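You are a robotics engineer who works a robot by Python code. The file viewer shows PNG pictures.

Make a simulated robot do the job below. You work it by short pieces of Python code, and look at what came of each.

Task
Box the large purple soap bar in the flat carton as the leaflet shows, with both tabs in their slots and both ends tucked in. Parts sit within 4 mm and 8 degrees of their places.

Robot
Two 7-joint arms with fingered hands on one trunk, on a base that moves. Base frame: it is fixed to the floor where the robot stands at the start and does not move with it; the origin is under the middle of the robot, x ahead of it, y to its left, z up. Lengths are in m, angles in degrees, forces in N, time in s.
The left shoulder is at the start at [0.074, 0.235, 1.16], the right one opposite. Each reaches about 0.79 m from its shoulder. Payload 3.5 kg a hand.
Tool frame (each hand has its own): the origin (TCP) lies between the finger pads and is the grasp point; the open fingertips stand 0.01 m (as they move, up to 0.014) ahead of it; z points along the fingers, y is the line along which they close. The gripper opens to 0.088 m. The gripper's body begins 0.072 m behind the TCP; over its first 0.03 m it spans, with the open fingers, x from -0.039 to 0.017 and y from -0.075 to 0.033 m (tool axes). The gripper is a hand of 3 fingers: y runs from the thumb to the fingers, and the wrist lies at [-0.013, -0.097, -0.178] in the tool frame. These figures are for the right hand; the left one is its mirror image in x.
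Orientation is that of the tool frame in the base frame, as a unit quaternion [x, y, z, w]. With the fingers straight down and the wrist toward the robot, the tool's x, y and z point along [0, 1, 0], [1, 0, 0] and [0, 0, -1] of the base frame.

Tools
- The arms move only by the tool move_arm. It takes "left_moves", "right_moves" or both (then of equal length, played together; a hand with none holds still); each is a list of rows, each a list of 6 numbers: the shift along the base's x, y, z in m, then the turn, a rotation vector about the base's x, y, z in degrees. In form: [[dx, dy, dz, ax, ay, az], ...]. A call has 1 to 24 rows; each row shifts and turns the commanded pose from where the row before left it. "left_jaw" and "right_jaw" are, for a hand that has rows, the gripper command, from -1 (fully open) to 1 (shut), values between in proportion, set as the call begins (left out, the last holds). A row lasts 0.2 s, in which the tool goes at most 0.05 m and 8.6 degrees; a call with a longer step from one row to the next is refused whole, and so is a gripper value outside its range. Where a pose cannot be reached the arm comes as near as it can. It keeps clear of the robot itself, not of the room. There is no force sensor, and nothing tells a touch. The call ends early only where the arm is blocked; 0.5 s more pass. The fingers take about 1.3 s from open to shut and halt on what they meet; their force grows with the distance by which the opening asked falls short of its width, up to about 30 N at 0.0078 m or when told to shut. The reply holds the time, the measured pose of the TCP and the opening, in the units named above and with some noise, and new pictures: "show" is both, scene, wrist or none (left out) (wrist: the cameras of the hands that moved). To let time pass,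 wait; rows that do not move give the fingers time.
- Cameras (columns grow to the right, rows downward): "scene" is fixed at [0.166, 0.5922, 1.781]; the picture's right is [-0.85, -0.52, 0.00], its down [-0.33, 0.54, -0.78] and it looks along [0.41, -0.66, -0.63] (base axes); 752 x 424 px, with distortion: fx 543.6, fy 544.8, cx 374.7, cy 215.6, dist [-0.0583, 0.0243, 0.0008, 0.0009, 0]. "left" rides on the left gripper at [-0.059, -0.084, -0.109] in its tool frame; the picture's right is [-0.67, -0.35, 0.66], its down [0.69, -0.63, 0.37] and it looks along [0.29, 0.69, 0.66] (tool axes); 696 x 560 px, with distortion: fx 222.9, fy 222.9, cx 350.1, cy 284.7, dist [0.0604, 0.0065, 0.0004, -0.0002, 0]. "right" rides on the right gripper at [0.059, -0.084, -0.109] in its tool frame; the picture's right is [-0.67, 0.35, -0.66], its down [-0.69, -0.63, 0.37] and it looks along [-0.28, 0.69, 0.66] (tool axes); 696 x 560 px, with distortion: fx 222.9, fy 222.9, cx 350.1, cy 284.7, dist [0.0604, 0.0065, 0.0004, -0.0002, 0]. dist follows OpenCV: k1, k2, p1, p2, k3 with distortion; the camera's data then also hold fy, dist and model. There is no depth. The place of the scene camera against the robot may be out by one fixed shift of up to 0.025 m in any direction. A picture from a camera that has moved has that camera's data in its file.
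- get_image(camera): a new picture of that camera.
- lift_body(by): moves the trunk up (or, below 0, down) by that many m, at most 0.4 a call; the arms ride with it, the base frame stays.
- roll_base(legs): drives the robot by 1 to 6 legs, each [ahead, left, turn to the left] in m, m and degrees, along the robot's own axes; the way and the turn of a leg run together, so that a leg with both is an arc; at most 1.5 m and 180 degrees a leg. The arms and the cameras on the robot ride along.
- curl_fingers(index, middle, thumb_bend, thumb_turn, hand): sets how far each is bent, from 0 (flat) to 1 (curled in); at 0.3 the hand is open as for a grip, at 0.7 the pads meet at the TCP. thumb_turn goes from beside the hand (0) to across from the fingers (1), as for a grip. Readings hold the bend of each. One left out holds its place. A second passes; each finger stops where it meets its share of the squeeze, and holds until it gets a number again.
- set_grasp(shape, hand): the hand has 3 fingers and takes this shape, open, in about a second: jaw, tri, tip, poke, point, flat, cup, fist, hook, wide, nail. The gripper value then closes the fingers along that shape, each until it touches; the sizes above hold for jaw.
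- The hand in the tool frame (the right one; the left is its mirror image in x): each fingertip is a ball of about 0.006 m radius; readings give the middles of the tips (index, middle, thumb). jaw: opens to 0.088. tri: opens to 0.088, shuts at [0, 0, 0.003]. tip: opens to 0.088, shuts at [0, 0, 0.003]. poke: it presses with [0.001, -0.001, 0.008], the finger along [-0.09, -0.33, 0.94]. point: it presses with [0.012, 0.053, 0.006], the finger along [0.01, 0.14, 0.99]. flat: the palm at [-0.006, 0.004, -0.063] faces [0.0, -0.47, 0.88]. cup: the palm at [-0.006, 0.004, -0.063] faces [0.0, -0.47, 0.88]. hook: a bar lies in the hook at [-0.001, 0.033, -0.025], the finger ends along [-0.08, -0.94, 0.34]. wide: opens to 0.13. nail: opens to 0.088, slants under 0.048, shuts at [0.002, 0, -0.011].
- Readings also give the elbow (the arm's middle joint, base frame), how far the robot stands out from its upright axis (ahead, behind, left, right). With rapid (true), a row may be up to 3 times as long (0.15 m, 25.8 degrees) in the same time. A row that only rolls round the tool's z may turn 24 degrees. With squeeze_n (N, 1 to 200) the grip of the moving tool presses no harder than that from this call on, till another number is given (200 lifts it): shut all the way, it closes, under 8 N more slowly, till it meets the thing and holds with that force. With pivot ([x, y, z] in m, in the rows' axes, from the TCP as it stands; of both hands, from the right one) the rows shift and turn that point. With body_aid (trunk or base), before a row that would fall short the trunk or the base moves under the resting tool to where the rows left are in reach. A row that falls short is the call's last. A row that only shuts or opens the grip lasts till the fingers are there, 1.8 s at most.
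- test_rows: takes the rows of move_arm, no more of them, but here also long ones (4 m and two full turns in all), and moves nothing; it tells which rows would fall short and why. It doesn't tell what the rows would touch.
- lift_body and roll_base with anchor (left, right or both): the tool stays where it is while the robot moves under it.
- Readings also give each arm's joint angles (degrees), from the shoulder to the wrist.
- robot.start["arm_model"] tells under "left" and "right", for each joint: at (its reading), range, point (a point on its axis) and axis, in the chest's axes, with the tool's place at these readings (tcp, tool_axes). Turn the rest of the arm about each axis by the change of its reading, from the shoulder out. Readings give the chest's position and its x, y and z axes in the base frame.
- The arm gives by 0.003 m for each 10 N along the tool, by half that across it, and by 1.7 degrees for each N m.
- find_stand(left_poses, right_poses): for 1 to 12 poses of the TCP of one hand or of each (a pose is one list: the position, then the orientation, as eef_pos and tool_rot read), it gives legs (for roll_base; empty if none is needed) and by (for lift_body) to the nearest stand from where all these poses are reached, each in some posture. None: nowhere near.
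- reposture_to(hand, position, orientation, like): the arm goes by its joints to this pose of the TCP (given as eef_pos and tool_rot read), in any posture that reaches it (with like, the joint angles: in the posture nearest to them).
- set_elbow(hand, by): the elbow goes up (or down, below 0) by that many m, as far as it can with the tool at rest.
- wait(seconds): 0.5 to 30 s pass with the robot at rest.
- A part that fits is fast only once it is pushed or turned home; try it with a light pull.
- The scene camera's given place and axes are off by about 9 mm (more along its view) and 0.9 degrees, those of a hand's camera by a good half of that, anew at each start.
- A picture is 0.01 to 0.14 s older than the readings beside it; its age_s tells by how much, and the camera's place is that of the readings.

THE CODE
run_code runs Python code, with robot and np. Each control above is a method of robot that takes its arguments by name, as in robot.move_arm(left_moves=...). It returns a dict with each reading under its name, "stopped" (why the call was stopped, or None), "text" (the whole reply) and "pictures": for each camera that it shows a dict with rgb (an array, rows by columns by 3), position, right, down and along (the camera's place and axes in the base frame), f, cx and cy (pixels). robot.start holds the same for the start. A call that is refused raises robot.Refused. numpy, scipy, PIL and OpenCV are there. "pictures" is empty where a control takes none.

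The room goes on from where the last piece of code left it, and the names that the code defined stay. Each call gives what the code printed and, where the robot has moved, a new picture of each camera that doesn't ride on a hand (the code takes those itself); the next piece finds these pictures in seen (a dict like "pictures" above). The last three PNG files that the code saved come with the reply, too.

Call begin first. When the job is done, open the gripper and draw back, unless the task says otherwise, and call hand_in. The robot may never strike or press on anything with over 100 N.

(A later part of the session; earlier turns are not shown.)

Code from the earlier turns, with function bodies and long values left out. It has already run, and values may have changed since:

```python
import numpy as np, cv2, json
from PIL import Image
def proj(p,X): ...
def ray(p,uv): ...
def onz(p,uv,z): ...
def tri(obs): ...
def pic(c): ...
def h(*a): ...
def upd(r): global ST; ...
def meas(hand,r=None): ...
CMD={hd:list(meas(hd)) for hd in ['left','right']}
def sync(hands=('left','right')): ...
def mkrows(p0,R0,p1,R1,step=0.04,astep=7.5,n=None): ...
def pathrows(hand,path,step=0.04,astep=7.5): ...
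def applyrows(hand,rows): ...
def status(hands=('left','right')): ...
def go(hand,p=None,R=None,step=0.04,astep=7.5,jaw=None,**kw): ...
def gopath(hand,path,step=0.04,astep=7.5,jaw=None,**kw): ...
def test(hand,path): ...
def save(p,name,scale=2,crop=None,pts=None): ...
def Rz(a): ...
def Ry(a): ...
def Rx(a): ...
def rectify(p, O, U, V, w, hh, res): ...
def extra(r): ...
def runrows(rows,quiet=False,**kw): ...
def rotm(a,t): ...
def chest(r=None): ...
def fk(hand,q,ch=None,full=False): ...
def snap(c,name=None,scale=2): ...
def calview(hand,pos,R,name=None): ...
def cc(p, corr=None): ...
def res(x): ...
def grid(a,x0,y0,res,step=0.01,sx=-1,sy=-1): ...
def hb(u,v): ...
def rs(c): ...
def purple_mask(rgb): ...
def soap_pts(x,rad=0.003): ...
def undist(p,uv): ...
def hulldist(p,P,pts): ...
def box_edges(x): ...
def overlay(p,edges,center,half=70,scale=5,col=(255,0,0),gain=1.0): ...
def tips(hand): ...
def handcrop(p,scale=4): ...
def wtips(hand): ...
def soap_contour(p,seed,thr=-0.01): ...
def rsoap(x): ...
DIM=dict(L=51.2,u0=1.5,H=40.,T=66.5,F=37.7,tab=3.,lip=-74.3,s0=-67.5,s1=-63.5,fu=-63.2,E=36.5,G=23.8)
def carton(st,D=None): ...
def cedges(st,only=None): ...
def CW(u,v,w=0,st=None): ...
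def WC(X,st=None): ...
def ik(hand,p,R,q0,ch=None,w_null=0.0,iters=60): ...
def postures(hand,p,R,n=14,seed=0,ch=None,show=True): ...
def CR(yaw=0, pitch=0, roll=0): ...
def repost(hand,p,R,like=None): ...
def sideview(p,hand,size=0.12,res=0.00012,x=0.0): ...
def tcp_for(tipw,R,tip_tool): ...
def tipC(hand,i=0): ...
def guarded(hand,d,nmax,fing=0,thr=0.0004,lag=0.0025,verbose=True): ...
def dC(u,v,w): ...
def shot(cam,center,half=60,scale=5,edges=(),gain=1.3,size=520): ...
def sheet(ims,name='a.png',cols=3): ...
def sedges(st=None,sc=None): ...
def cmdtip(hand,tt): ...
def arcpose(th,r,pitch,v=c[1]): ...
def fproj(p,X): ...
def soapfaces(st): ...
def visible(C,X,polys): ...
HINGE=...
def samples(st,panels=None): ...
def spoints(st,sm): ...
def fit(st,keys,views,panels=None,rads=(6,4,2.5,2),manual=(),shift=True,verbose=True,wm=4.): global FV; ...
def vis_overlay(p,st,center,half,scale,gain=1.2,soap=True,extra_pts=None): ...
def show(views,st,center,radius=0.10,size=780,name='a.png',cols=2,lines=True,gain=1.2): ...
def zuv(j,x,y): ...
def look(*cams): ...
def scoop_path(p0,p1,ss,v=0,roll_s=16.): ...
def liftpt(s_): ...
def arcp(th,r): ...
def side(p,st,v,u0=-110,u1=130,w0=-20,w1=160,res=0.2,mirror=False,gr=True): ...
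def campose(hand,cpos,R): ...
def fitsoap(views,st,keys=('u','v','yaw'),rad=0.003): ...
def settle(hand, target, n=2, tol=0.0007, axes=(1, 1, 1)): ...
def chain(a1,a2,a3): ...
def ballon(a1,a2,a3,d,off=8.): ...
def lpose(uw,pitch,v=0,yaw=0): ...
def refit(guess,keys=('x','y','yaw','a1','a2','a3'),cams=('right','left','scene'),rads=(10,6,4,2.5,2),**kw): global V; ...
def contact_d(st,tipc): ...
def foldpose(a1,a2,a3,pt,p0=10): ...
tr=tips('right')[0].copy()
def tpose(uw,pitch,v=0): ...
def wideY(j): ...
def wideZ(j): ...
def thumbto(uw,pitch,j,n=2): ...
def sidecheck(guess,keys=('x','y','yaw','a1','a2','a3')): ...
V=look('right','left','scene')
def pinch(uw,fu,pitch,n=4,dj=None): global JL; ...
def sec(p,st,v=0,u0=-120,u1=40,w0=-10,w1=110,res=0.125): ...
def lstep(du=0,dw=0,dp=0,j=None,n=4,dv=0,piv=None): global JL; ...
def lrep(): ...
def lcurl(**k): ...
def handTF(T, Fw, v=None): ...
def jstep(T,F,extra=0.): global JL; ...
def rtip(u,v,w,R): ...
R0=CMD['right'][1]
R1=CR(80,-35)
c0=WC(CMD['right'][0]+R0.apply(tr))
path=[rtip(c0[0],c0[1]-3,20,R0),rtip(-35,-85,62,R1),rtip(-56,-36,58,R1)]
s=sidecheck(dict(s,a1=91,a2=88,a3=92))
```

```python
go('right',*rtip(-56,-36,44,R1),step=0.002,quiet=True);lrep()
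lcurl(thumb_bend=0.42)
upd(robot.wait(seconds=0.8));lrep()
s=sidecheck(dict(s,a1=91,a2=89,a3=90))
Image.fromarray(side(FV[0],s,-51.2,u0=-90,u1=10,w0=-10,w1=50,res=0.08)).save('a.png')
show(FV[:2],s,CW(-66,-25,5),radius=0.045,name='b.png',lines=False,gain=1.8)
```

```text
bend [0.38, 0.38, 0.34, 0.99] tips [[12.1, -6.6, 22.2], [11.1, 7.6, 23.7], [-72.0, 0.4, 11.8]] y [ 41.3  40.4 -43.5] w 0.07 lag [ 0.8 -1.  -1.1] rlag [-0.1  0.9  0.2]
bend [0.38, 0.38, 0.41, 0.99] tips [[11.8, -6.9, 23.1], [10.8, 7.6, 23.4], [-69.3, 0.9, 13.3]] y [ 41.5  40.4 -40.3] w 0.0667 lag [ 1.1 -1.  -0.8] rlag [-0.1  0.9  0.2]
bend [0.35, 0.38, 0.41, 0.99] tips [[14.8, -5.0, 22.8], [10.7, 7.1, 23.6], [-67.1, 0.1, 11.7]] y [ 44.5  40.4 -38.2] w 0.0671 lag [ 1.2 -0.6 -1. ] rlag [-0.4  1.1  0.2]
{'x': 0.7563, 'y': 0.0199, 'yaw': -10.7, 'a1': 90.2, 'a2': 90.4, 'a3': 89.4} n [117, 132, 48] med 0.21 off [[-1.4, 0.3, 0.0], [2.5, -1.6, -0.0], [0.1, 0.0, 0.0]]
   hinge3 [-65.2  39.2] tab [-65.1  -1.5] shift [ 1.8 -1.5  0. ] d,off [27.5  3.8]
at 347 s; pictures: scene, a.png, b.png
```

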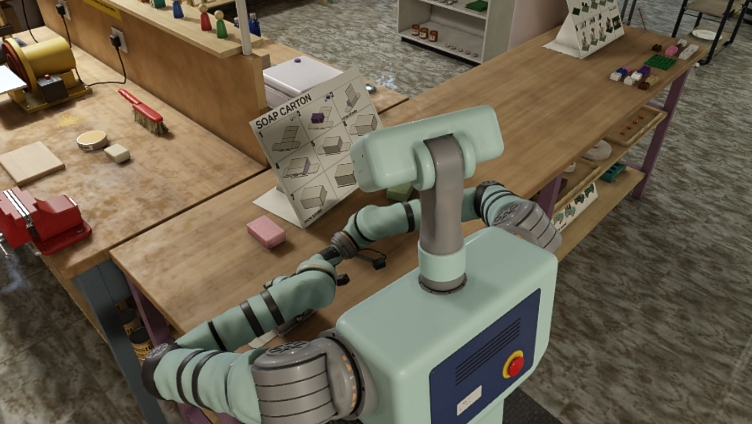

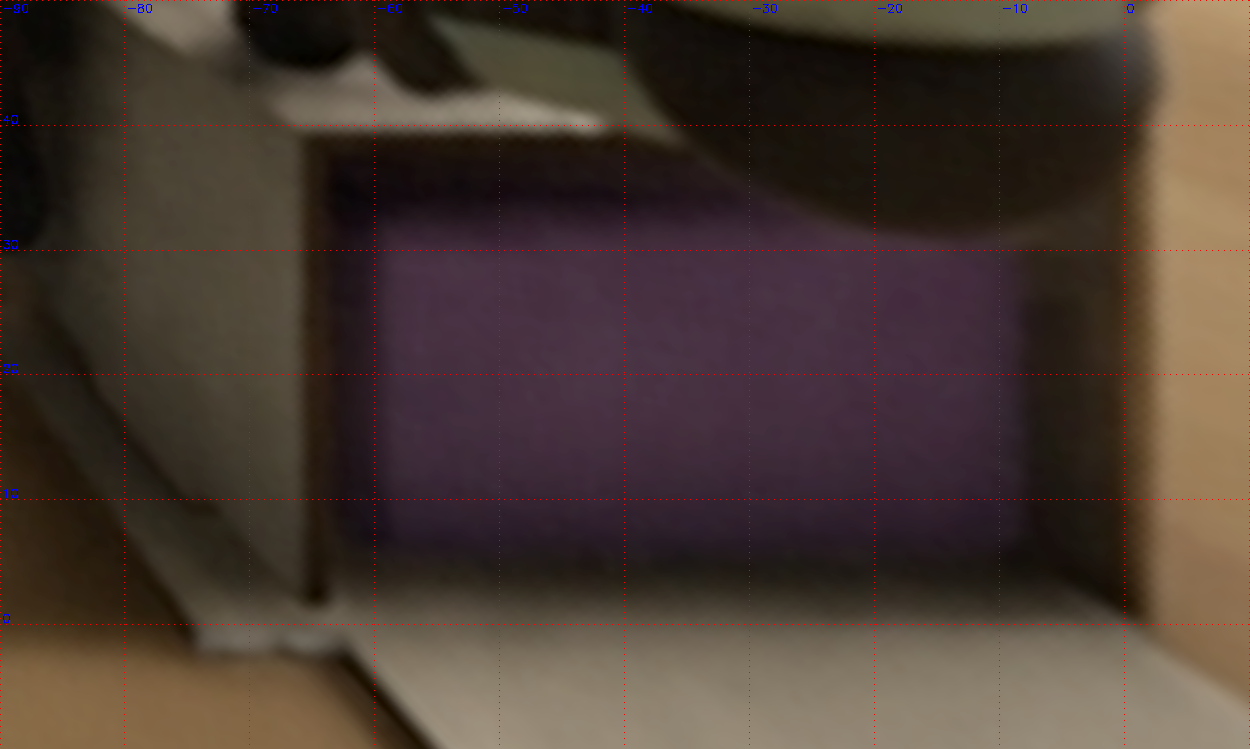

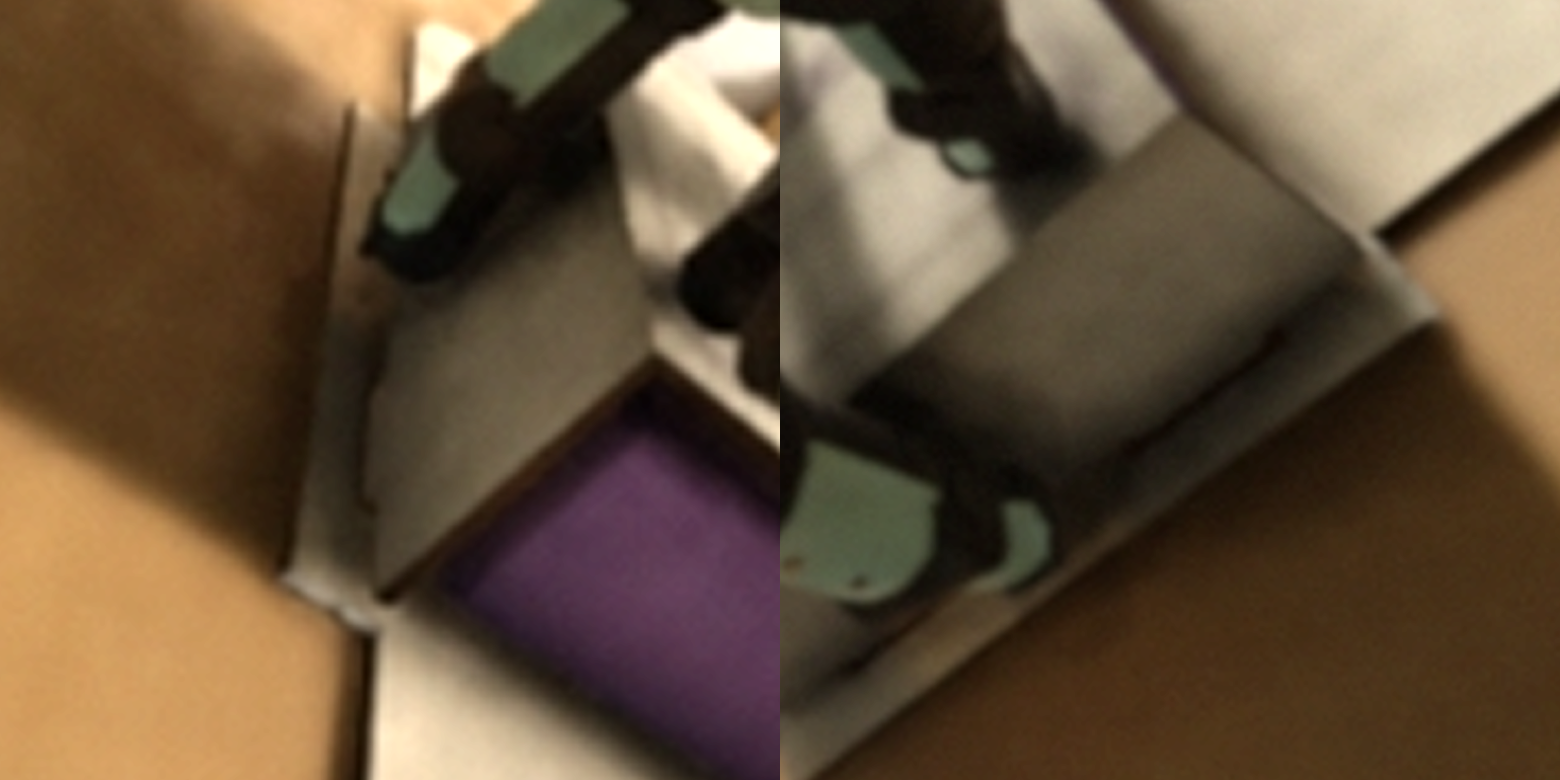

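```python
ims=[]
for w in (41,37.5):
    go('right',*rtip(-56,-36,w,R1),step=0.002,quiet=True);lrep();print(tips('right')[0],np.round(WC(wtips('right')[0],s),1))
    s=sidecheck(dict(s))
    ims.append(side(FV[0],s,-51.2,u0=-80,u1=-40,w0=-10,w1=50,res=0.07))
sheet(ims,'a.png',2)
show(FV[:2],s,CW(-66,-25,5),radius=0.045,name='b.png',lines=False,gain=1.8)
```

```text
bend [0.36, 0.38, 0.41, 0.99] tips [[14.7, -4.8, 22.5], [10.7, 7.3, 23.3], [-67.2, 0.3, 11.4]] y [ 44.5  40.4 -38.2] w 0.067 lag [ 1.2 -0.8 -0.7] rlag [-0.1  0.4 -2.4]
[0.0022 0.0001 0.0021] [-57.2 -34.8  43.8]
{'x': 0.7561, 'y': 0.0206, 'yaw': -10.4, 'a1': 91.0, 'a2': 90.4, 'a3': 89.6} n [119, 140, 48] med 0.24 off [[-0.7, 0.1, 0.8], [0.8, -2.6, -2.0], [0.0, 0.1, -0.1]]
   hinge3 [-65.7  38.3] tab [-64.9  -2.4] shift [ 1.5 -0.8  0. ] d,off [26.9  3.5]
bend [0.36, 0.38, 0.41, 0.99] tips [[14.4, -5.0, 21.9], [10.3, 7.0, 22.7], [-67.5, -0.0, 10.8]] y [ 44.5  40.4 -38.2] w 0.0668 lag [ 1.6 -0.5 -0.1] rlag [-0.7  1.6 -4.6]
[0.0012 0.002  0.003 ] [-55.3 -34.4  42.9]
{'x': 0.7562, 'y': 0.0201, 'yaw': -10.3, 'a1': 91.0, 'a2': 90.7, 'a3': 89.2} n [130, 139, 47] med 0.23 off [[-1.0, 0.3, 1.1], [0.9, -3.0, -2.2], [-0.0, -0.1, 0.0]]
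   hinge3 [-65.7  38. ] tab [-65.1  -2.7] shift [ 1.7 -1.3  0. ] d,off [27.2  4. ]
at 349 s; pictures: scene, a.png, b.png
```

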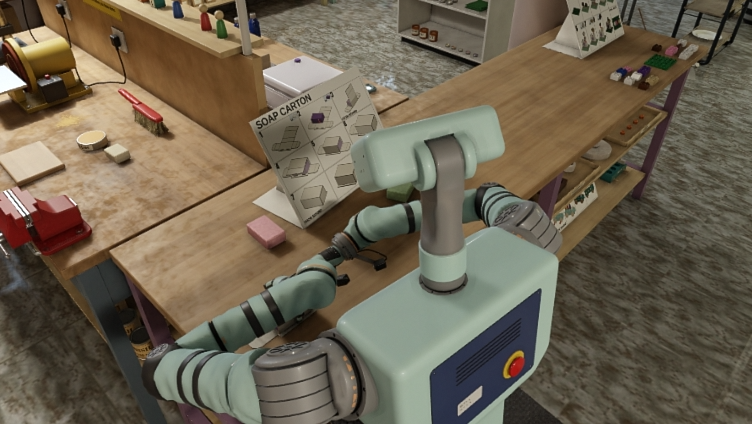

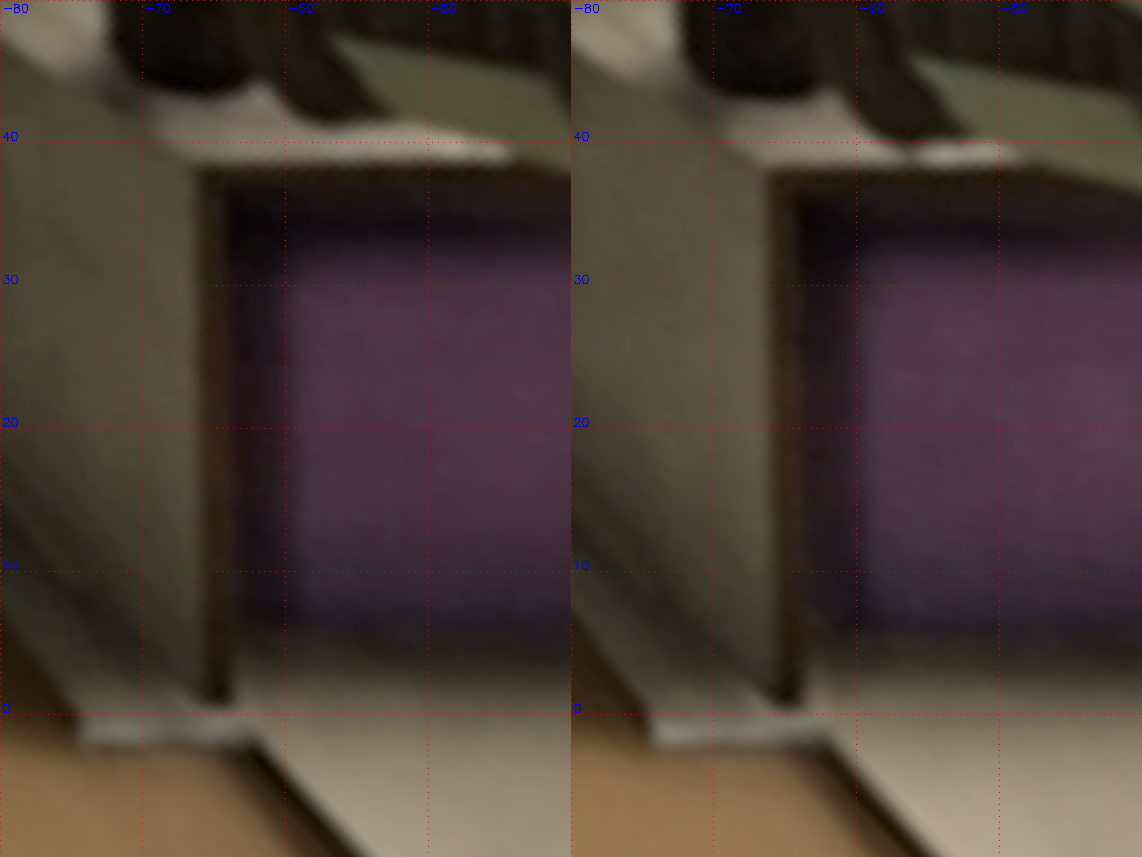

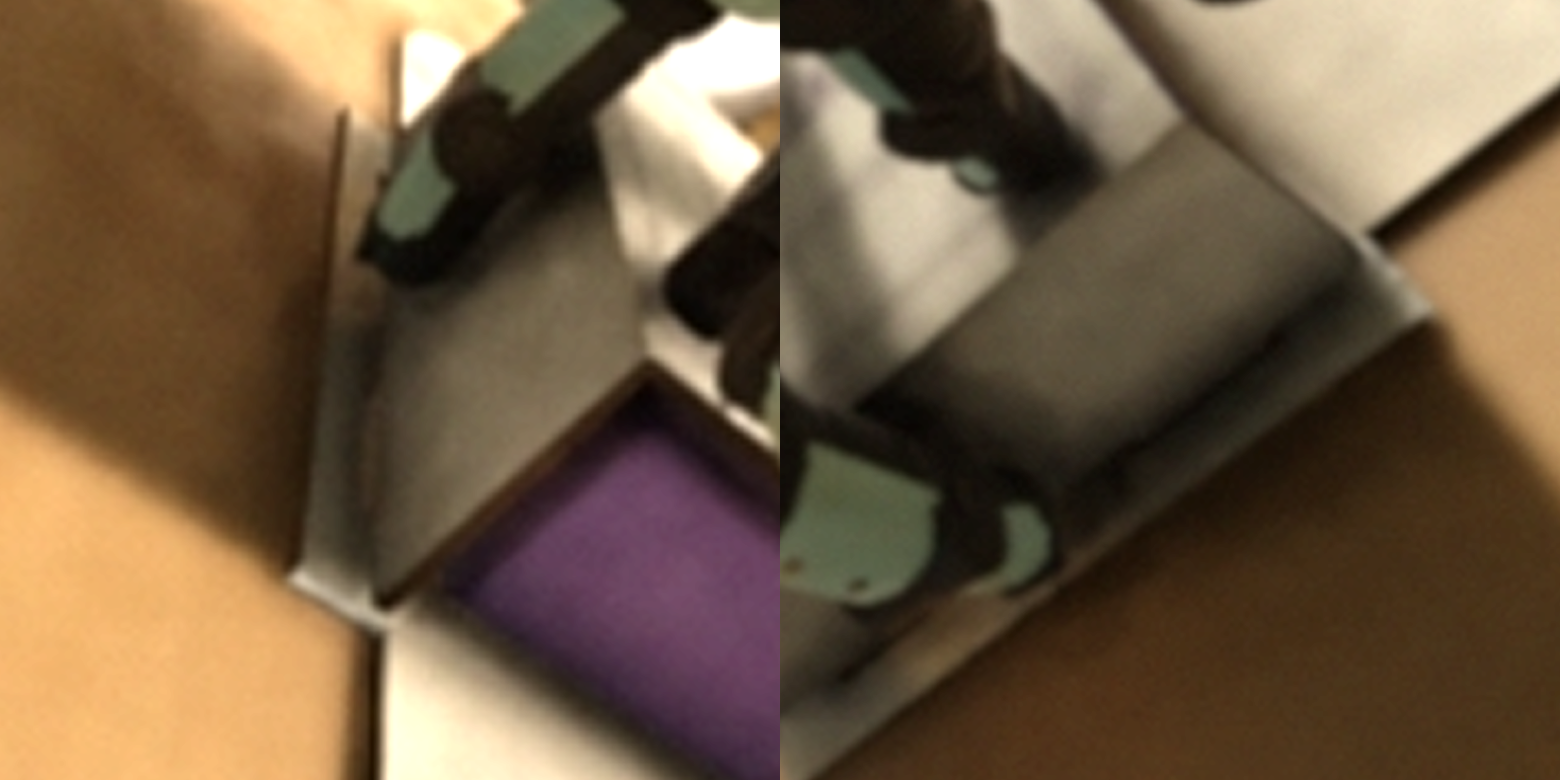

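```python
upd(robot.set_grasp(shape='jaw',hand='left'));JL=-1;lrep()
s=sidecheck(dict(s));ims=[]
for w in (42,44,45.5):
    go('right',*rtip(-56,-36,w,R1),step=0.002,quiet=True);print(w,np.round(WC(wtips('right')[0],s),1))
    s=sidecheck(dict(s))
    ims.append(side(FV[0],s,-51.2,u0=-80,u1=-45,w0=-10,w1=50,res=0.07))
sheet(ims,'a.png',3)
show(FV[:2],s,CW(-66,-25,5),radius=0.045,name='b.png',lines=False,gain=1.8)
```

```text
bend [0.33, 0.33, 0.36, 0.98] tips [[17.1, -4.7, 23.2], [18.3, 7.4, 22.2], [-74.4, -0.1, 11.9]] y [ 47.   47.9 -45.3] w 0.0786 lag [ 1.2 -0.7 -0.3] rlag [-1.   1.4 -3.8]
{'x': 0.756, 'y': 0.0203, 'yaw': -10.4, 'a1': 91.4, 'a2': 90.1, 'a3': 89.3} n [119, 141, 47] med 0.24 off [[-2.1, 0.3, 0.0], [0.7, -2.8, -2.0], [-0.1, -0.1, -0.1]]
   hinge3 [-66.   38.2] tab [-65.4  -2.5] shift [ 1.5 -1.1  0. ] d,off [26.2 10.4]
42 [-56.3 -35.   43.5]
{'x': 0.7558, 'y': 0.0203, 'yaw': -10.4, 'a1': 91.4, 'a2': 90.2, 'a3': 89.2} n [109, 144, 51] med 0.23 off [[-2.4, 0.2, 0.1], [0.5, -2.7, -2.0], [-0.2, -0.0, -0.1]]
   hinge3 [-65.9  38.2] tab [-65.4  -2.5] shift [ 1.3 -1.1  0. ] d,off [25.7 15.8]
44 [-59.8 -41.2  44.4]
{'x': 0.7559, 'y': 0.02, 'yaw': -10.4, 'a1': 91.2, 'a2': 90.5, 'a3': 89.4} n [121, 143, 46] med 0.22 off [[-1.9, 0.3, -1.5], [0.8, -3.1, -2.5], [-0.1, -0.1, -0.1]]
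   hinge3 [-65.8  37.9] tab [-65.   -2.8] shift [ 1.5 -1.4  0. ] d,off [25.3 16.3]
45.5 [-60.7 -47.3  43.9]
{'x': 0.7557, 'y': 0.0209, 'yaw': -10.4, 'a1': 91.4, 'a2': 90.1, 'a3': 88.8} n [119, 132, 49] med 0.23 off [[-3.0, 0.2, 0.3], [1.1, -1.0, -1.9], [-0.2, 0.2, -0.2]]
   hinge3 [-66.   38.2] tab [-65.7  -2.5] shift [ 1.1 -0.5  0. ] d,off [25.9 15.4]
at 353 s; pictures: scene, a.png, b.png
```

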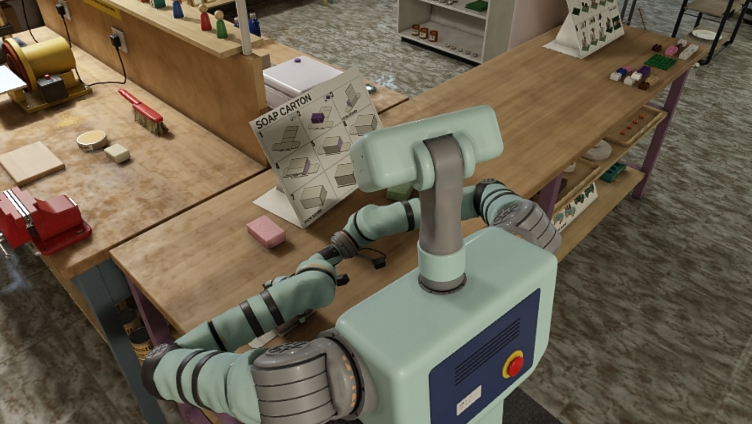

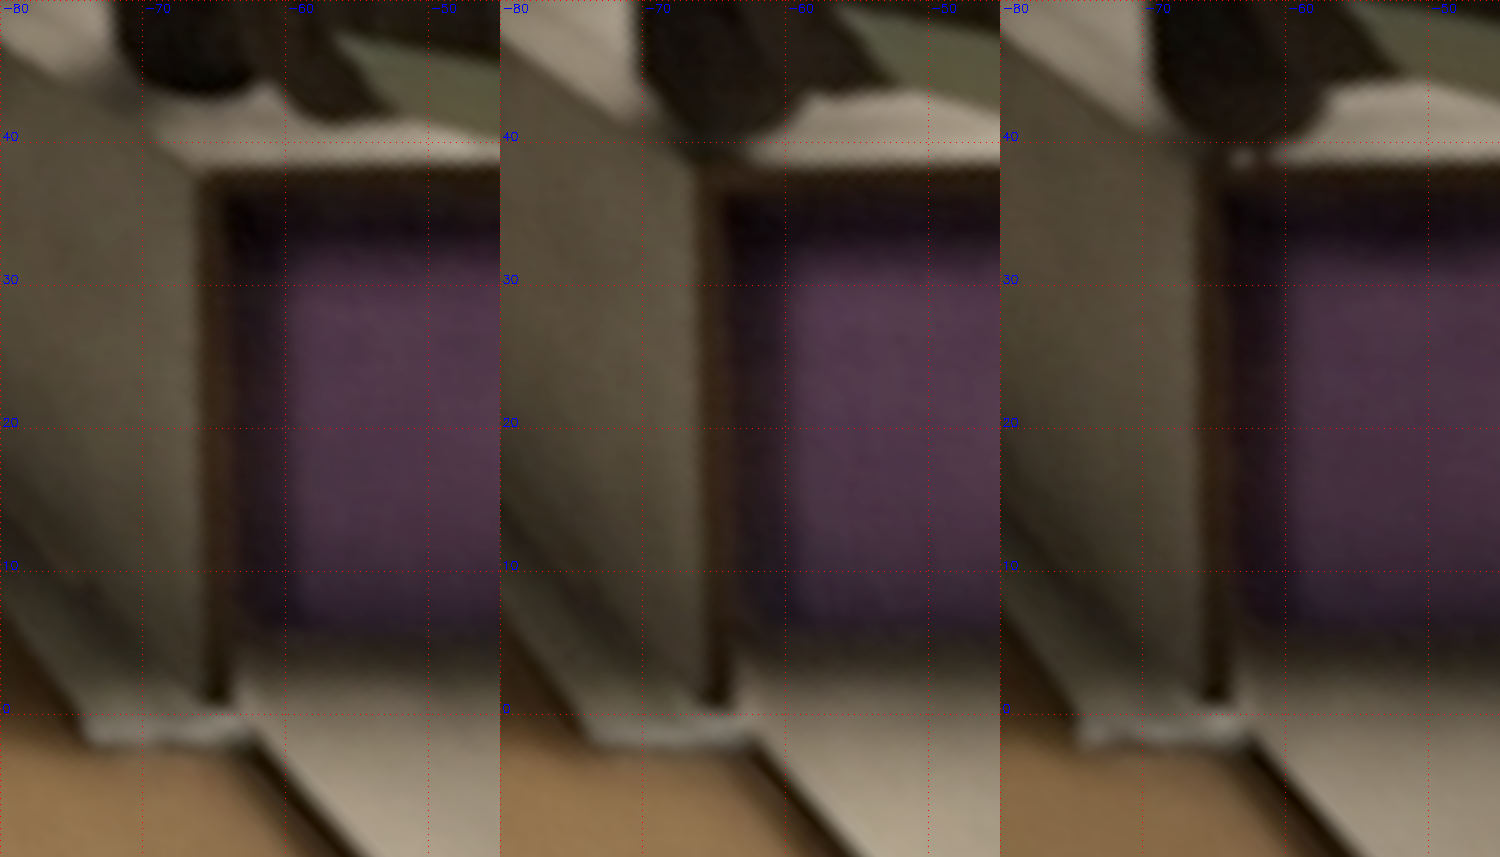

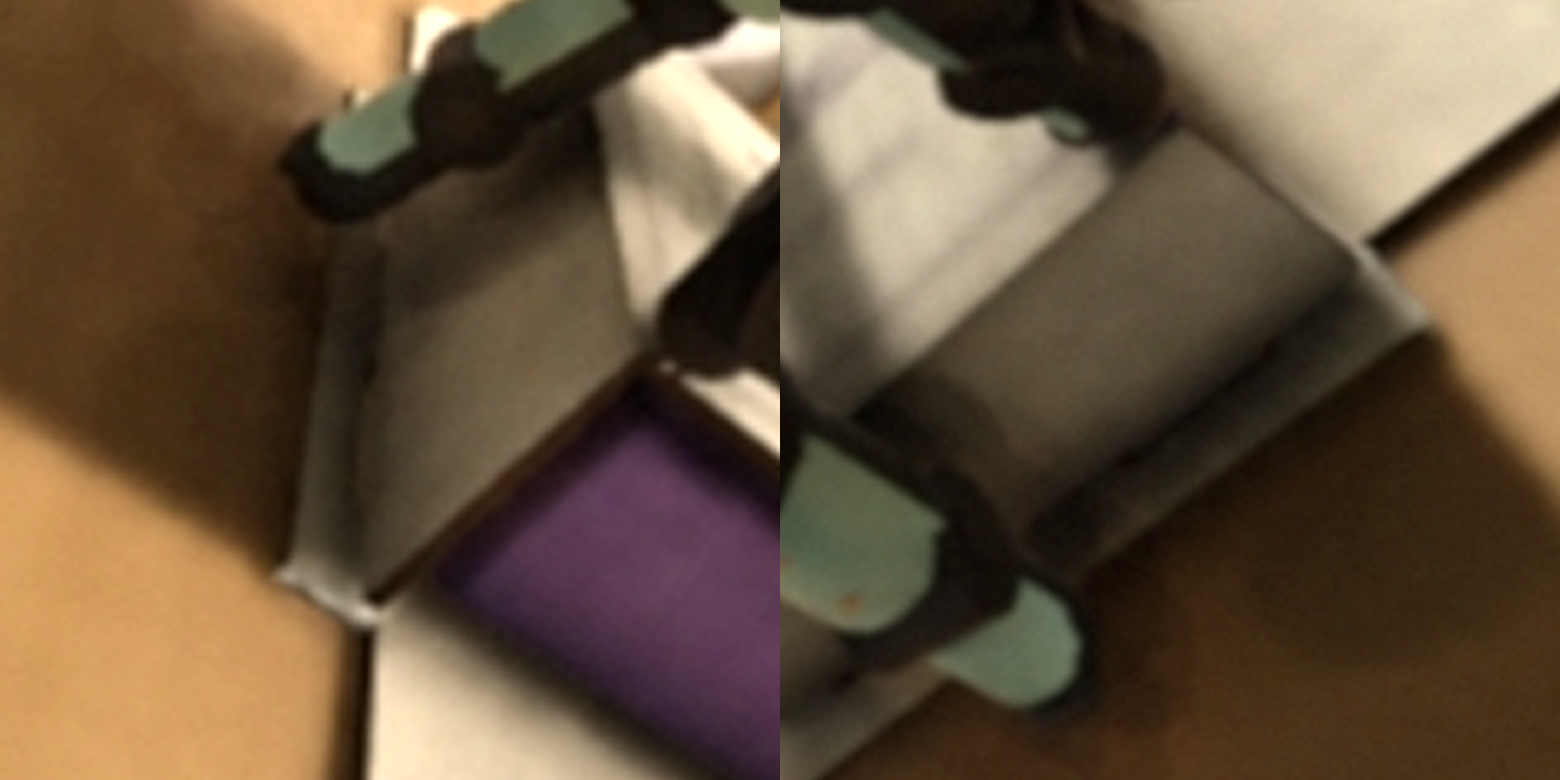

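```python
ims=[]
for w in (48,52,62):
    go('right',*rtip(-56,-36,w,R1),step=0.003,quiet=True);print(w,np.round(WC(wtips('right')[0],s),1))
    s=sidecheck(dict(s))
    ims.append(side(FV[0],s,-51.2,u0=-80,u1=-45,w0=-10,w1=50,res=0.07))
sheet(ims,'a.png',3)
show(FV[:2],s,CW(-40,-25,15),radius=0.07,name='b.png',lines=False,gain=1.4)
```

```text
48 [-58.  -36.9  46.1]
{'x': 0.7562, 'y': 0.0206, 'yaw': -10.3, 'a1': 91.4, 'a2': 90.1, 'a3': 89.5} n [118, 147, 50] med 0.22 off [[-1.2, 0.2, -1.2], [1.4, -1.5, -1.8], [0.0, 0.1, -0.0]]
   hinge3 [-65.9  38.3] tab [-65.3  -2.4] shift [ 1.7 -0.8  0. ] d,off [25.8 16.2]
52 [-58.2 -36.7  50.3]
{'x': 0.756, 'y': 0.0207, 'yaw': -10.3, 'a1': 91.2, 'a2': 90.3, 'a3': 89.4} n [128, 162, 52] med 0.23 off [[-2.2, 0.2, 0.4], [1.2, -1.5, -1.8], [-0.1, 0.1, -0.1]]
   hinge3 [-65.8  38.2] tab [-65.1  -2.5] shift [ 1.4 -0.7  0. ] d,off [25.7 16.1]
62 [-56.9 -35.6  62.8]
{'x': 0.7562, 'y': 0.0206, 'yaw': -10.3, 'a1': 91.6, 'a2': 89.7, 'a3': 90.0} n [143, 175, 53] med 0.23 off [[-1.4, 0.3, 0.9], [1.4, -1.4, -1.7], [-0.0, 0.1, -0.0]]
   hinge3 [-66.1  38.5] tab [-65.2  -2.2] shift [ 1.6 -0.7  0. ] d,off [26.1 16.1]
at 355 s; pictures: scene, a.png, b.png
```

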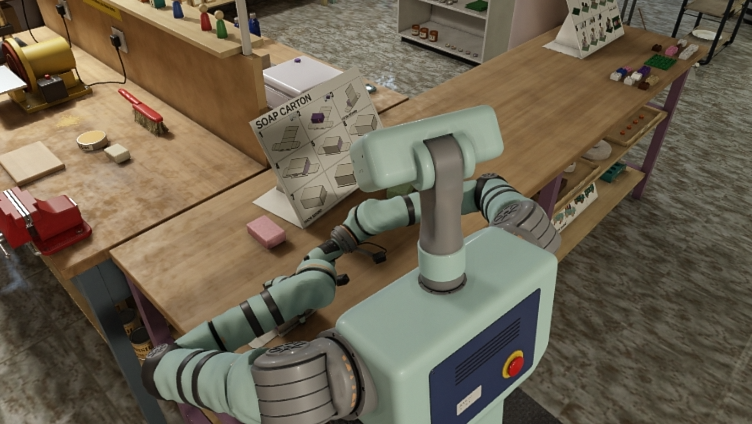

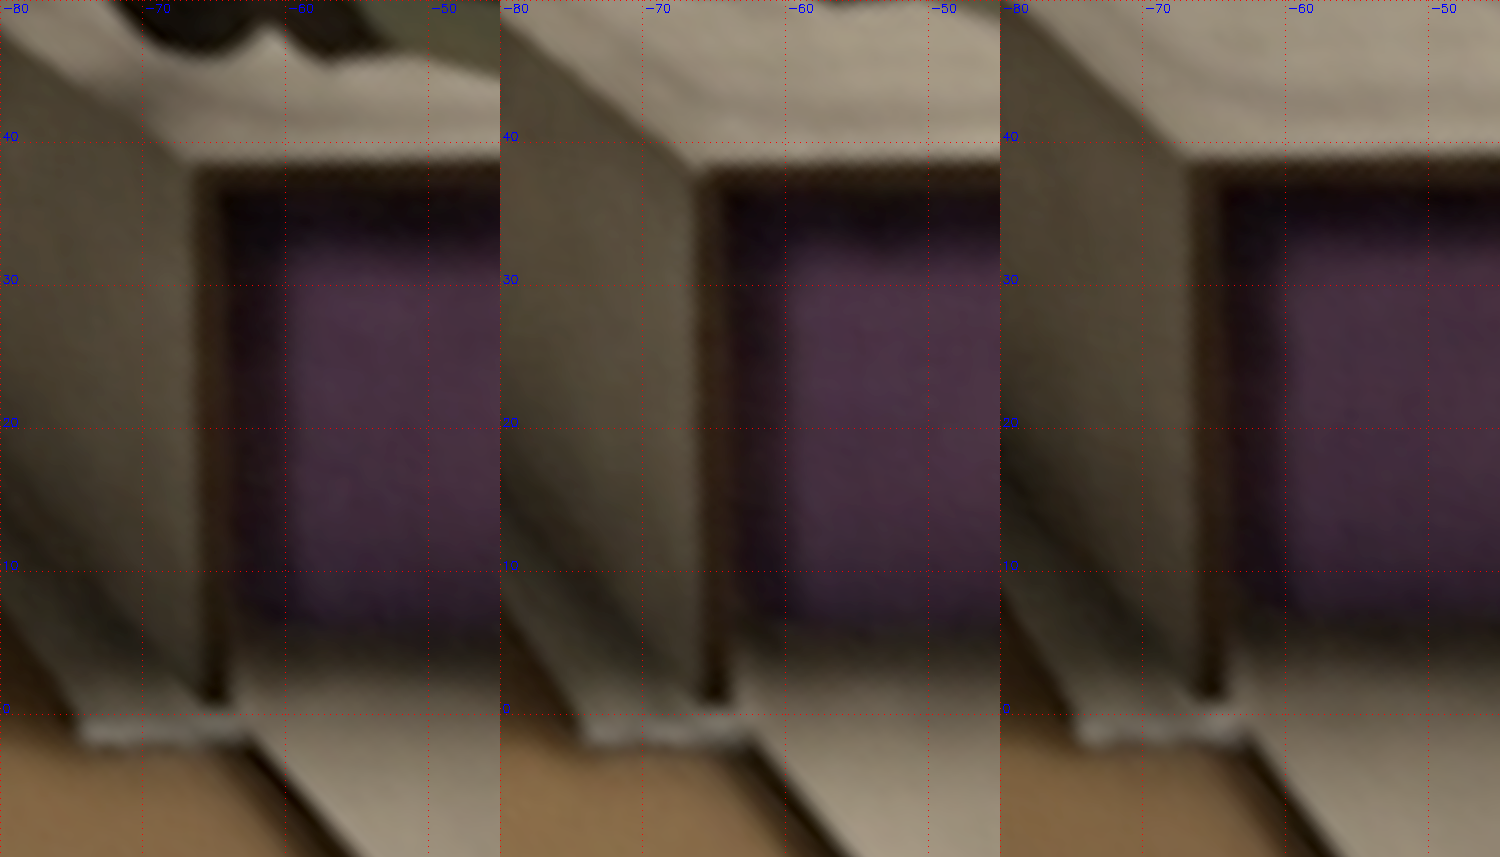

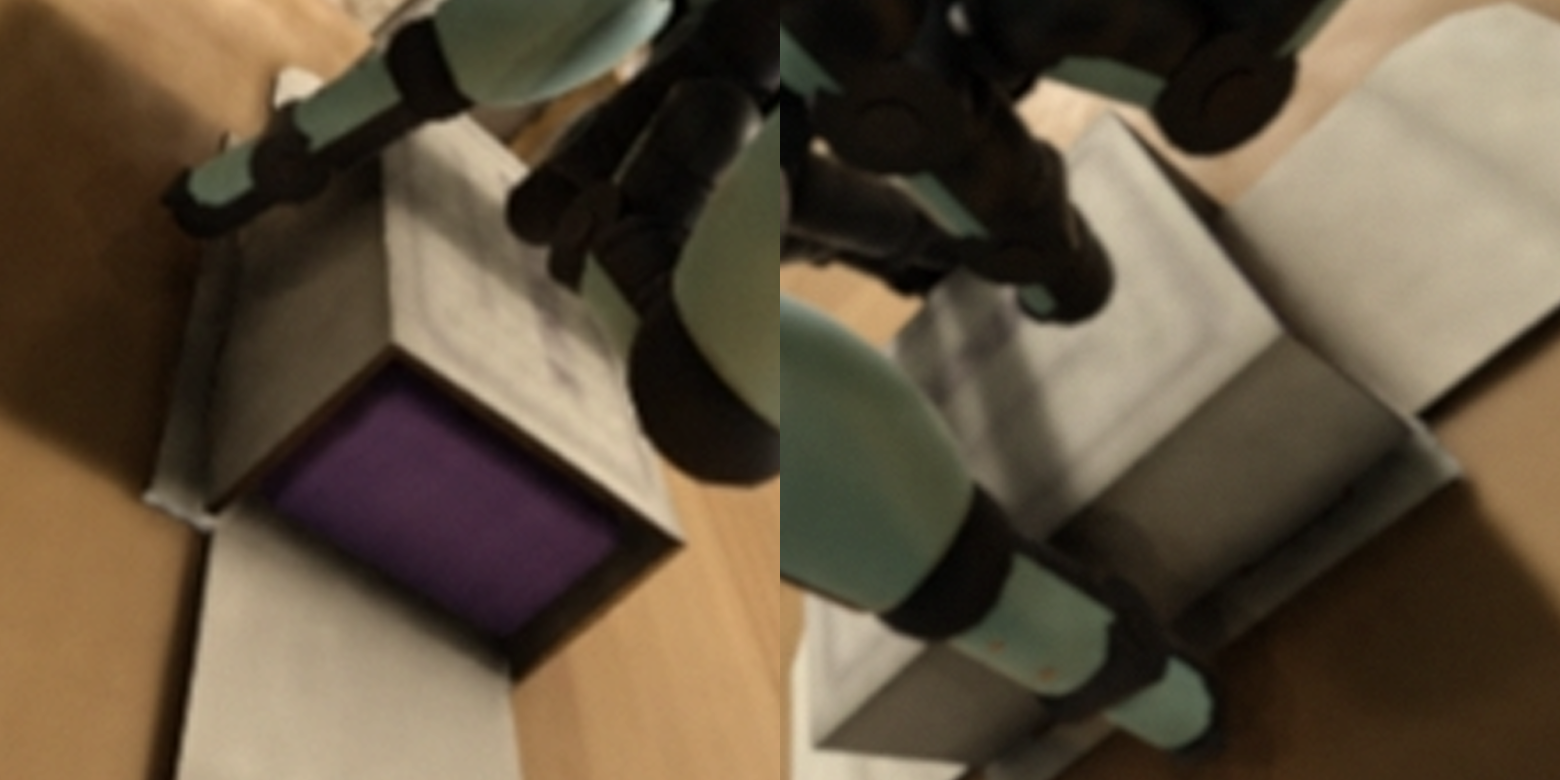

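```python
CS=dict(s)
p,R=CMD['left']
gopath('left',[(p+dC(0,0,45),R),(CW(-30,95,95),CR(-25,-10))],step=0.025,astep=6)
gopath('right',[rtip(-56,25,56,R1)],step=0.02)
s=sidecheck(dict(s));CS=dict(s)
go('right',*rtip(-57,25,44,R1),step=0.006,quiet=True)
go('right',*rtip(-57,25,37.5,R1),step=0.0035,quiet=True);print(np.round(WC(wtips('right')[0],s),1));lrep()
go('right',*rtip(-57,25,60,R1),step=0.012,quiet=True)
go('right',*rtip(-45,-75,85,R1),step=0.03,quiet=True)
s=sidecheck(dict(s));CS=dict(s)
show(FV,s,CW(-35,0,15),radius=0.12,name='b.png',lines=False)
Image.fromarray(side(FV[0],s,-51.2,u0=-90,u1=10,w0=-10,w1=50,res=0.08)).save('a.png')
```

```text
EXTRA {'left hand out of reach, approached as far as the arm can': 'row 6 (row 6: joint 4 at its end (1 is at the shoulder); short by 0.006 m and 2.0 degrees)'}
STOPPED None
left pos [0.7377 0.0961 0.9515] err mm [ -6.  -23.4  -5.8] rot err [0.1 0.4 6.2] w 0.0878 q [29.7, 23.6, -21.5, 144.2, 66.8, -140.5, 88.3]
right pos [0.7081 0.0516 0.9205] err mm [ 0.8 -2.7  0.1] rot err [-0.1  0.2 -0.2] w 0.0 q [64.1, 43.6, -69.8, 110.8, 104.9, -20.6, -30.0]
{'x': 0.7554, 'y': 0.0212, 'yaw': -10.4, 'a1': 91.1, 'a2': 90.3, 'a3': 89.1} n [138, 186, 138] med 0.22 off [[-3.3, 1.7, 1.7], [0.8, -0.3, 0.3], [-0.2, -0.0, -0.1]]
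   hinge3 [-65.7  38.4] tab [-65.4  -2.3] shift [-0.8  0.4  0. ] d,off [-39.3  11.4]
[-55.9  25.3  42.2]
bend [0.3, 0.3, 0.3, 0.97] tips [[13.3, 49.3, 93.8], [18.8, 62.8, 90.6], [-78.7, 85.3, 78.0]] y [ 50.   50.4 -49.9] w 0.0878 lag [1.2 0.3 2. ] rlag [-0.1  1.8 -4.2]
{'x': 0.7558, 'y': 0.0213, 'yaw': -10.3, 'a1': 91.1, 'a2': 90.7, 'a3': 88.7} n [186, 238, 154] med 0.23 off [[-1.6, 0.4, 2.1], [1.2, -0.3, 0.1], [-0.1, -0.0, 0.0]]
   hinge3 [-65.7  38. ] tab [-65.4  -2.7] shift [0.3 0.1 0. ] d,off [-40.9  12.3]
at 363 s; pictures: scene, b.png, a.png
```

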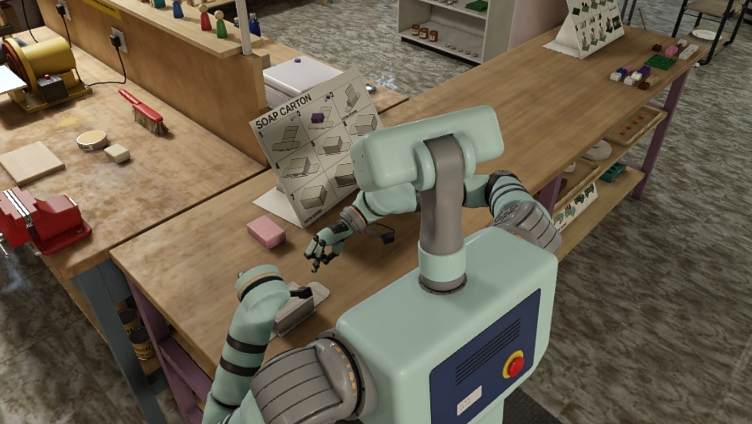

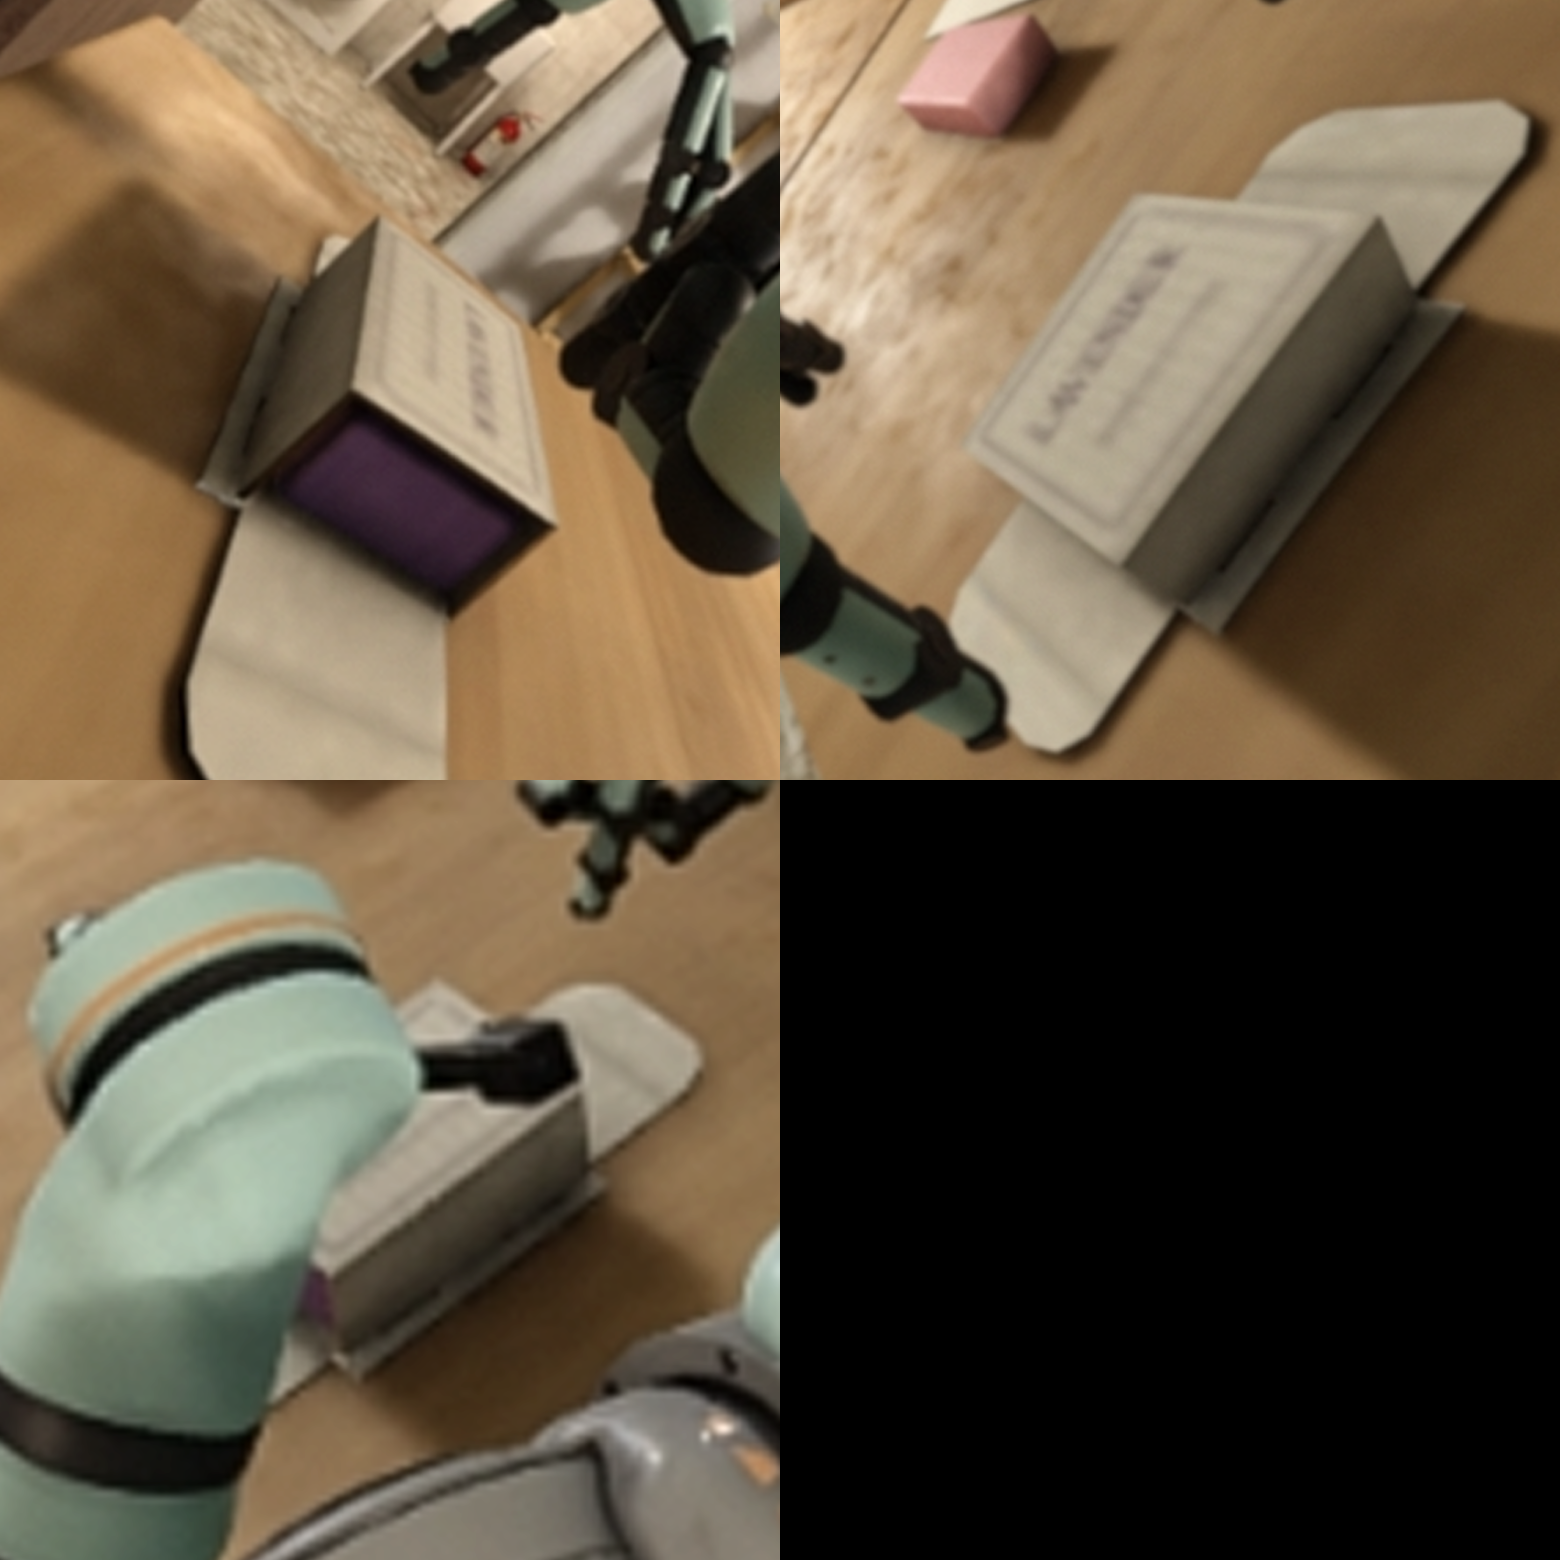

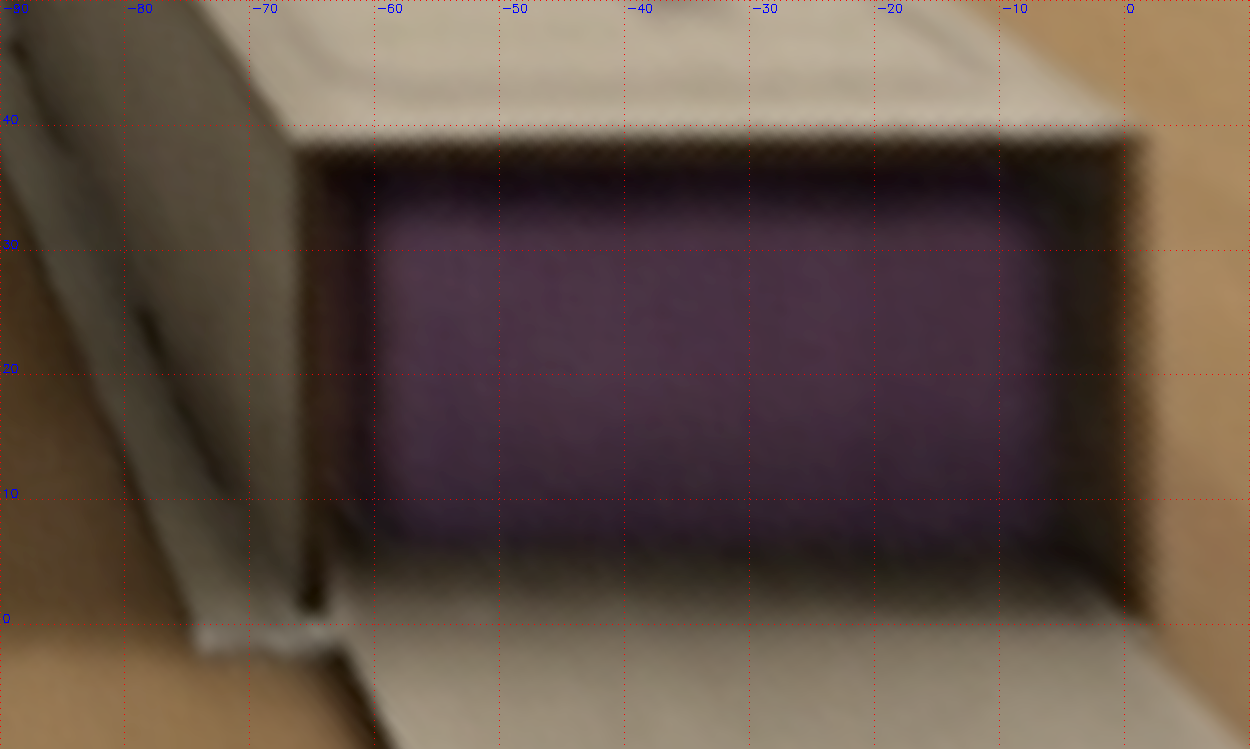

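```python
carton_old=carton
DIM.update(th=2.0,hs=0.0,hw=-1.0)
def flapchain(f,g,D=None):
    D=D or DIM;A=np.array([D['hs'],D['hw']]);B=A+D['E']*np.array([np.cos(np.radians(f)),np.sin(np.radians(f))])
    return np.array([A,B,B+D['G']*np.array([np.cos(np.radians(f+g)),np.sin(np.radians(f+g))])])
def carton(st,D=None):
    D=D or DIM
    P=carton_old(st,D);Q={};L=D['L'];fu=D['fu'];G=D['G']
    for sg,k in ((1,'l'),(-1,'r')):
        A,B,C=flapchain(st[k+'1'],st[k+'2'],D);d1=(B-A)/D['E'];d=(C-B)/G
        for sf,o in (('',1),('o',-1)):
            n1=np.array([-d1[1],d1[0]])*o*D['th']/2;n2=np.array([-d[1],d[0]])*o*D['th']/2
            f=lambda u,z:(u,sg*(L+z[0]),z[1])
            Q[k+'flap'+sf]=[f(0,A+n1),f(fu,A+n1),f(fu,B+n1),f(0,B+n1)];q2=B+n2
            Q[k+'tongue'+sf]=[f(0,q2),f(fu,q2),f(fu,q2+d*(G-16.5)),f(fu+4,q2+d*(G-5.8)),f(fu+12,q2+d*G),f(-12,q2+d*G),f(-4,q2+d*(G-5.8)),f(0,q2+d*(G-16.5))]
    R=Rz(st['yaw'])*Ry(st.get('pitch',0))*Rx(st.get('roll',0))
    P.update({k:R.apply(np.array(v,float)/1000)+[st['x'],st['y'],st['z']] for k,v in Q.items()})
    return P
print(HINGE)
for (k,i),a in list(HINGE.items()):
    if 'flap' in k or 'tongue' in k: HINGE[(k+'o',i)]=a
s=fit(s,['x','y','yaw','a1','a2','a3','r1','r2','l1','l2'],V,rads=(4,2.5,2))
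s.update(r1=0,r2=0,l1=0,l2=0,a1=91.2,a2=90.2,a3=89.2);CS=dict(s)
Image.fromarray(side(FV[0],s,-46,u0=-80,u1=10,w0=-10,w1=50,res=0.08)).save('a.png')
RL=CR(0,-4)
path=[(CW(-32,40,85),CR(-8,-6)),(CW(-32,2,62),RL),(CW(-32,2,23),RL)]
print(test('left',path)['text'])
gopath('left',path,step=0.02,astep=6)
s=refit(s,('x','y','yaw'));CS=dict(s);lrep()
show(FV,s,CW(-35,-20,15),radius=0.11,name='b.png',lines=True)
```

```text
{('base', 2): 'a1', ('back', 0): 'a1', ('back', 2): 'a2', ('top', 0): 'a2', ('top', 2): 'a3', ('front', 0): 'a3', ('lflap', 0): 'l1', ('lflap', 2): 'l2', ('ltongue', 0): 'l2', ('rflap', 0): 'r1', ('rflap', 2): 'r2', ('rtongue', 0): 'r2'}
{'x': 0.7562, 'y': 0.0212, 'yaw': -10.4, 'a1': 91.2, 'a2': 90.3, 'a3': 88.7, 'r1': 1.1, 'r2': -1.1, 'l1': -0.0, 'l2': -0.7} n [222, 275, 176] med 0.24 off [[-1.3, 0.6, 2.2], [1.4, -0.3, 0.4], [0.0, -0.1, 0.1]]
every row is in reach
left fingertips at the last pose, as now bent (base frame): [[0.773, 0.015, 0.885], [0.776, 0.029, 0.883], [0.676, 0.037, 0.879]]
left pos [0.7236 0.0286 0.8832] err mm [-1.4 -0.4 -2.1] rot err [-0.   0.3  0.3] w 0.0878 q [29.7, 7.6, -36.9, 126.8, 45.3, -148.2, 106.3]
{'x': 0.756, 'y': 0.0207, 'yaw': -10.2} n [174, 228, 163] med 0.24 off [[-1.1, 0.1, 2.1], [0.4, -1.6, -0.6], [0.0, 0.2, 0.0]]
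bend [0.3, 0.3, 0.3, 0.97] tips [[16.7, -3.1, 22.4], [17.3, 11.3, 19.1], [-83.1, 1.5, 16.8]] y [ 50.   50.4 -49.9] w 0.0878 lag [1.3 0.6 2.1] rlag [ 0.9  1.7 -0.3]
at 364 s; pictures: scene, a.png, b.png
```

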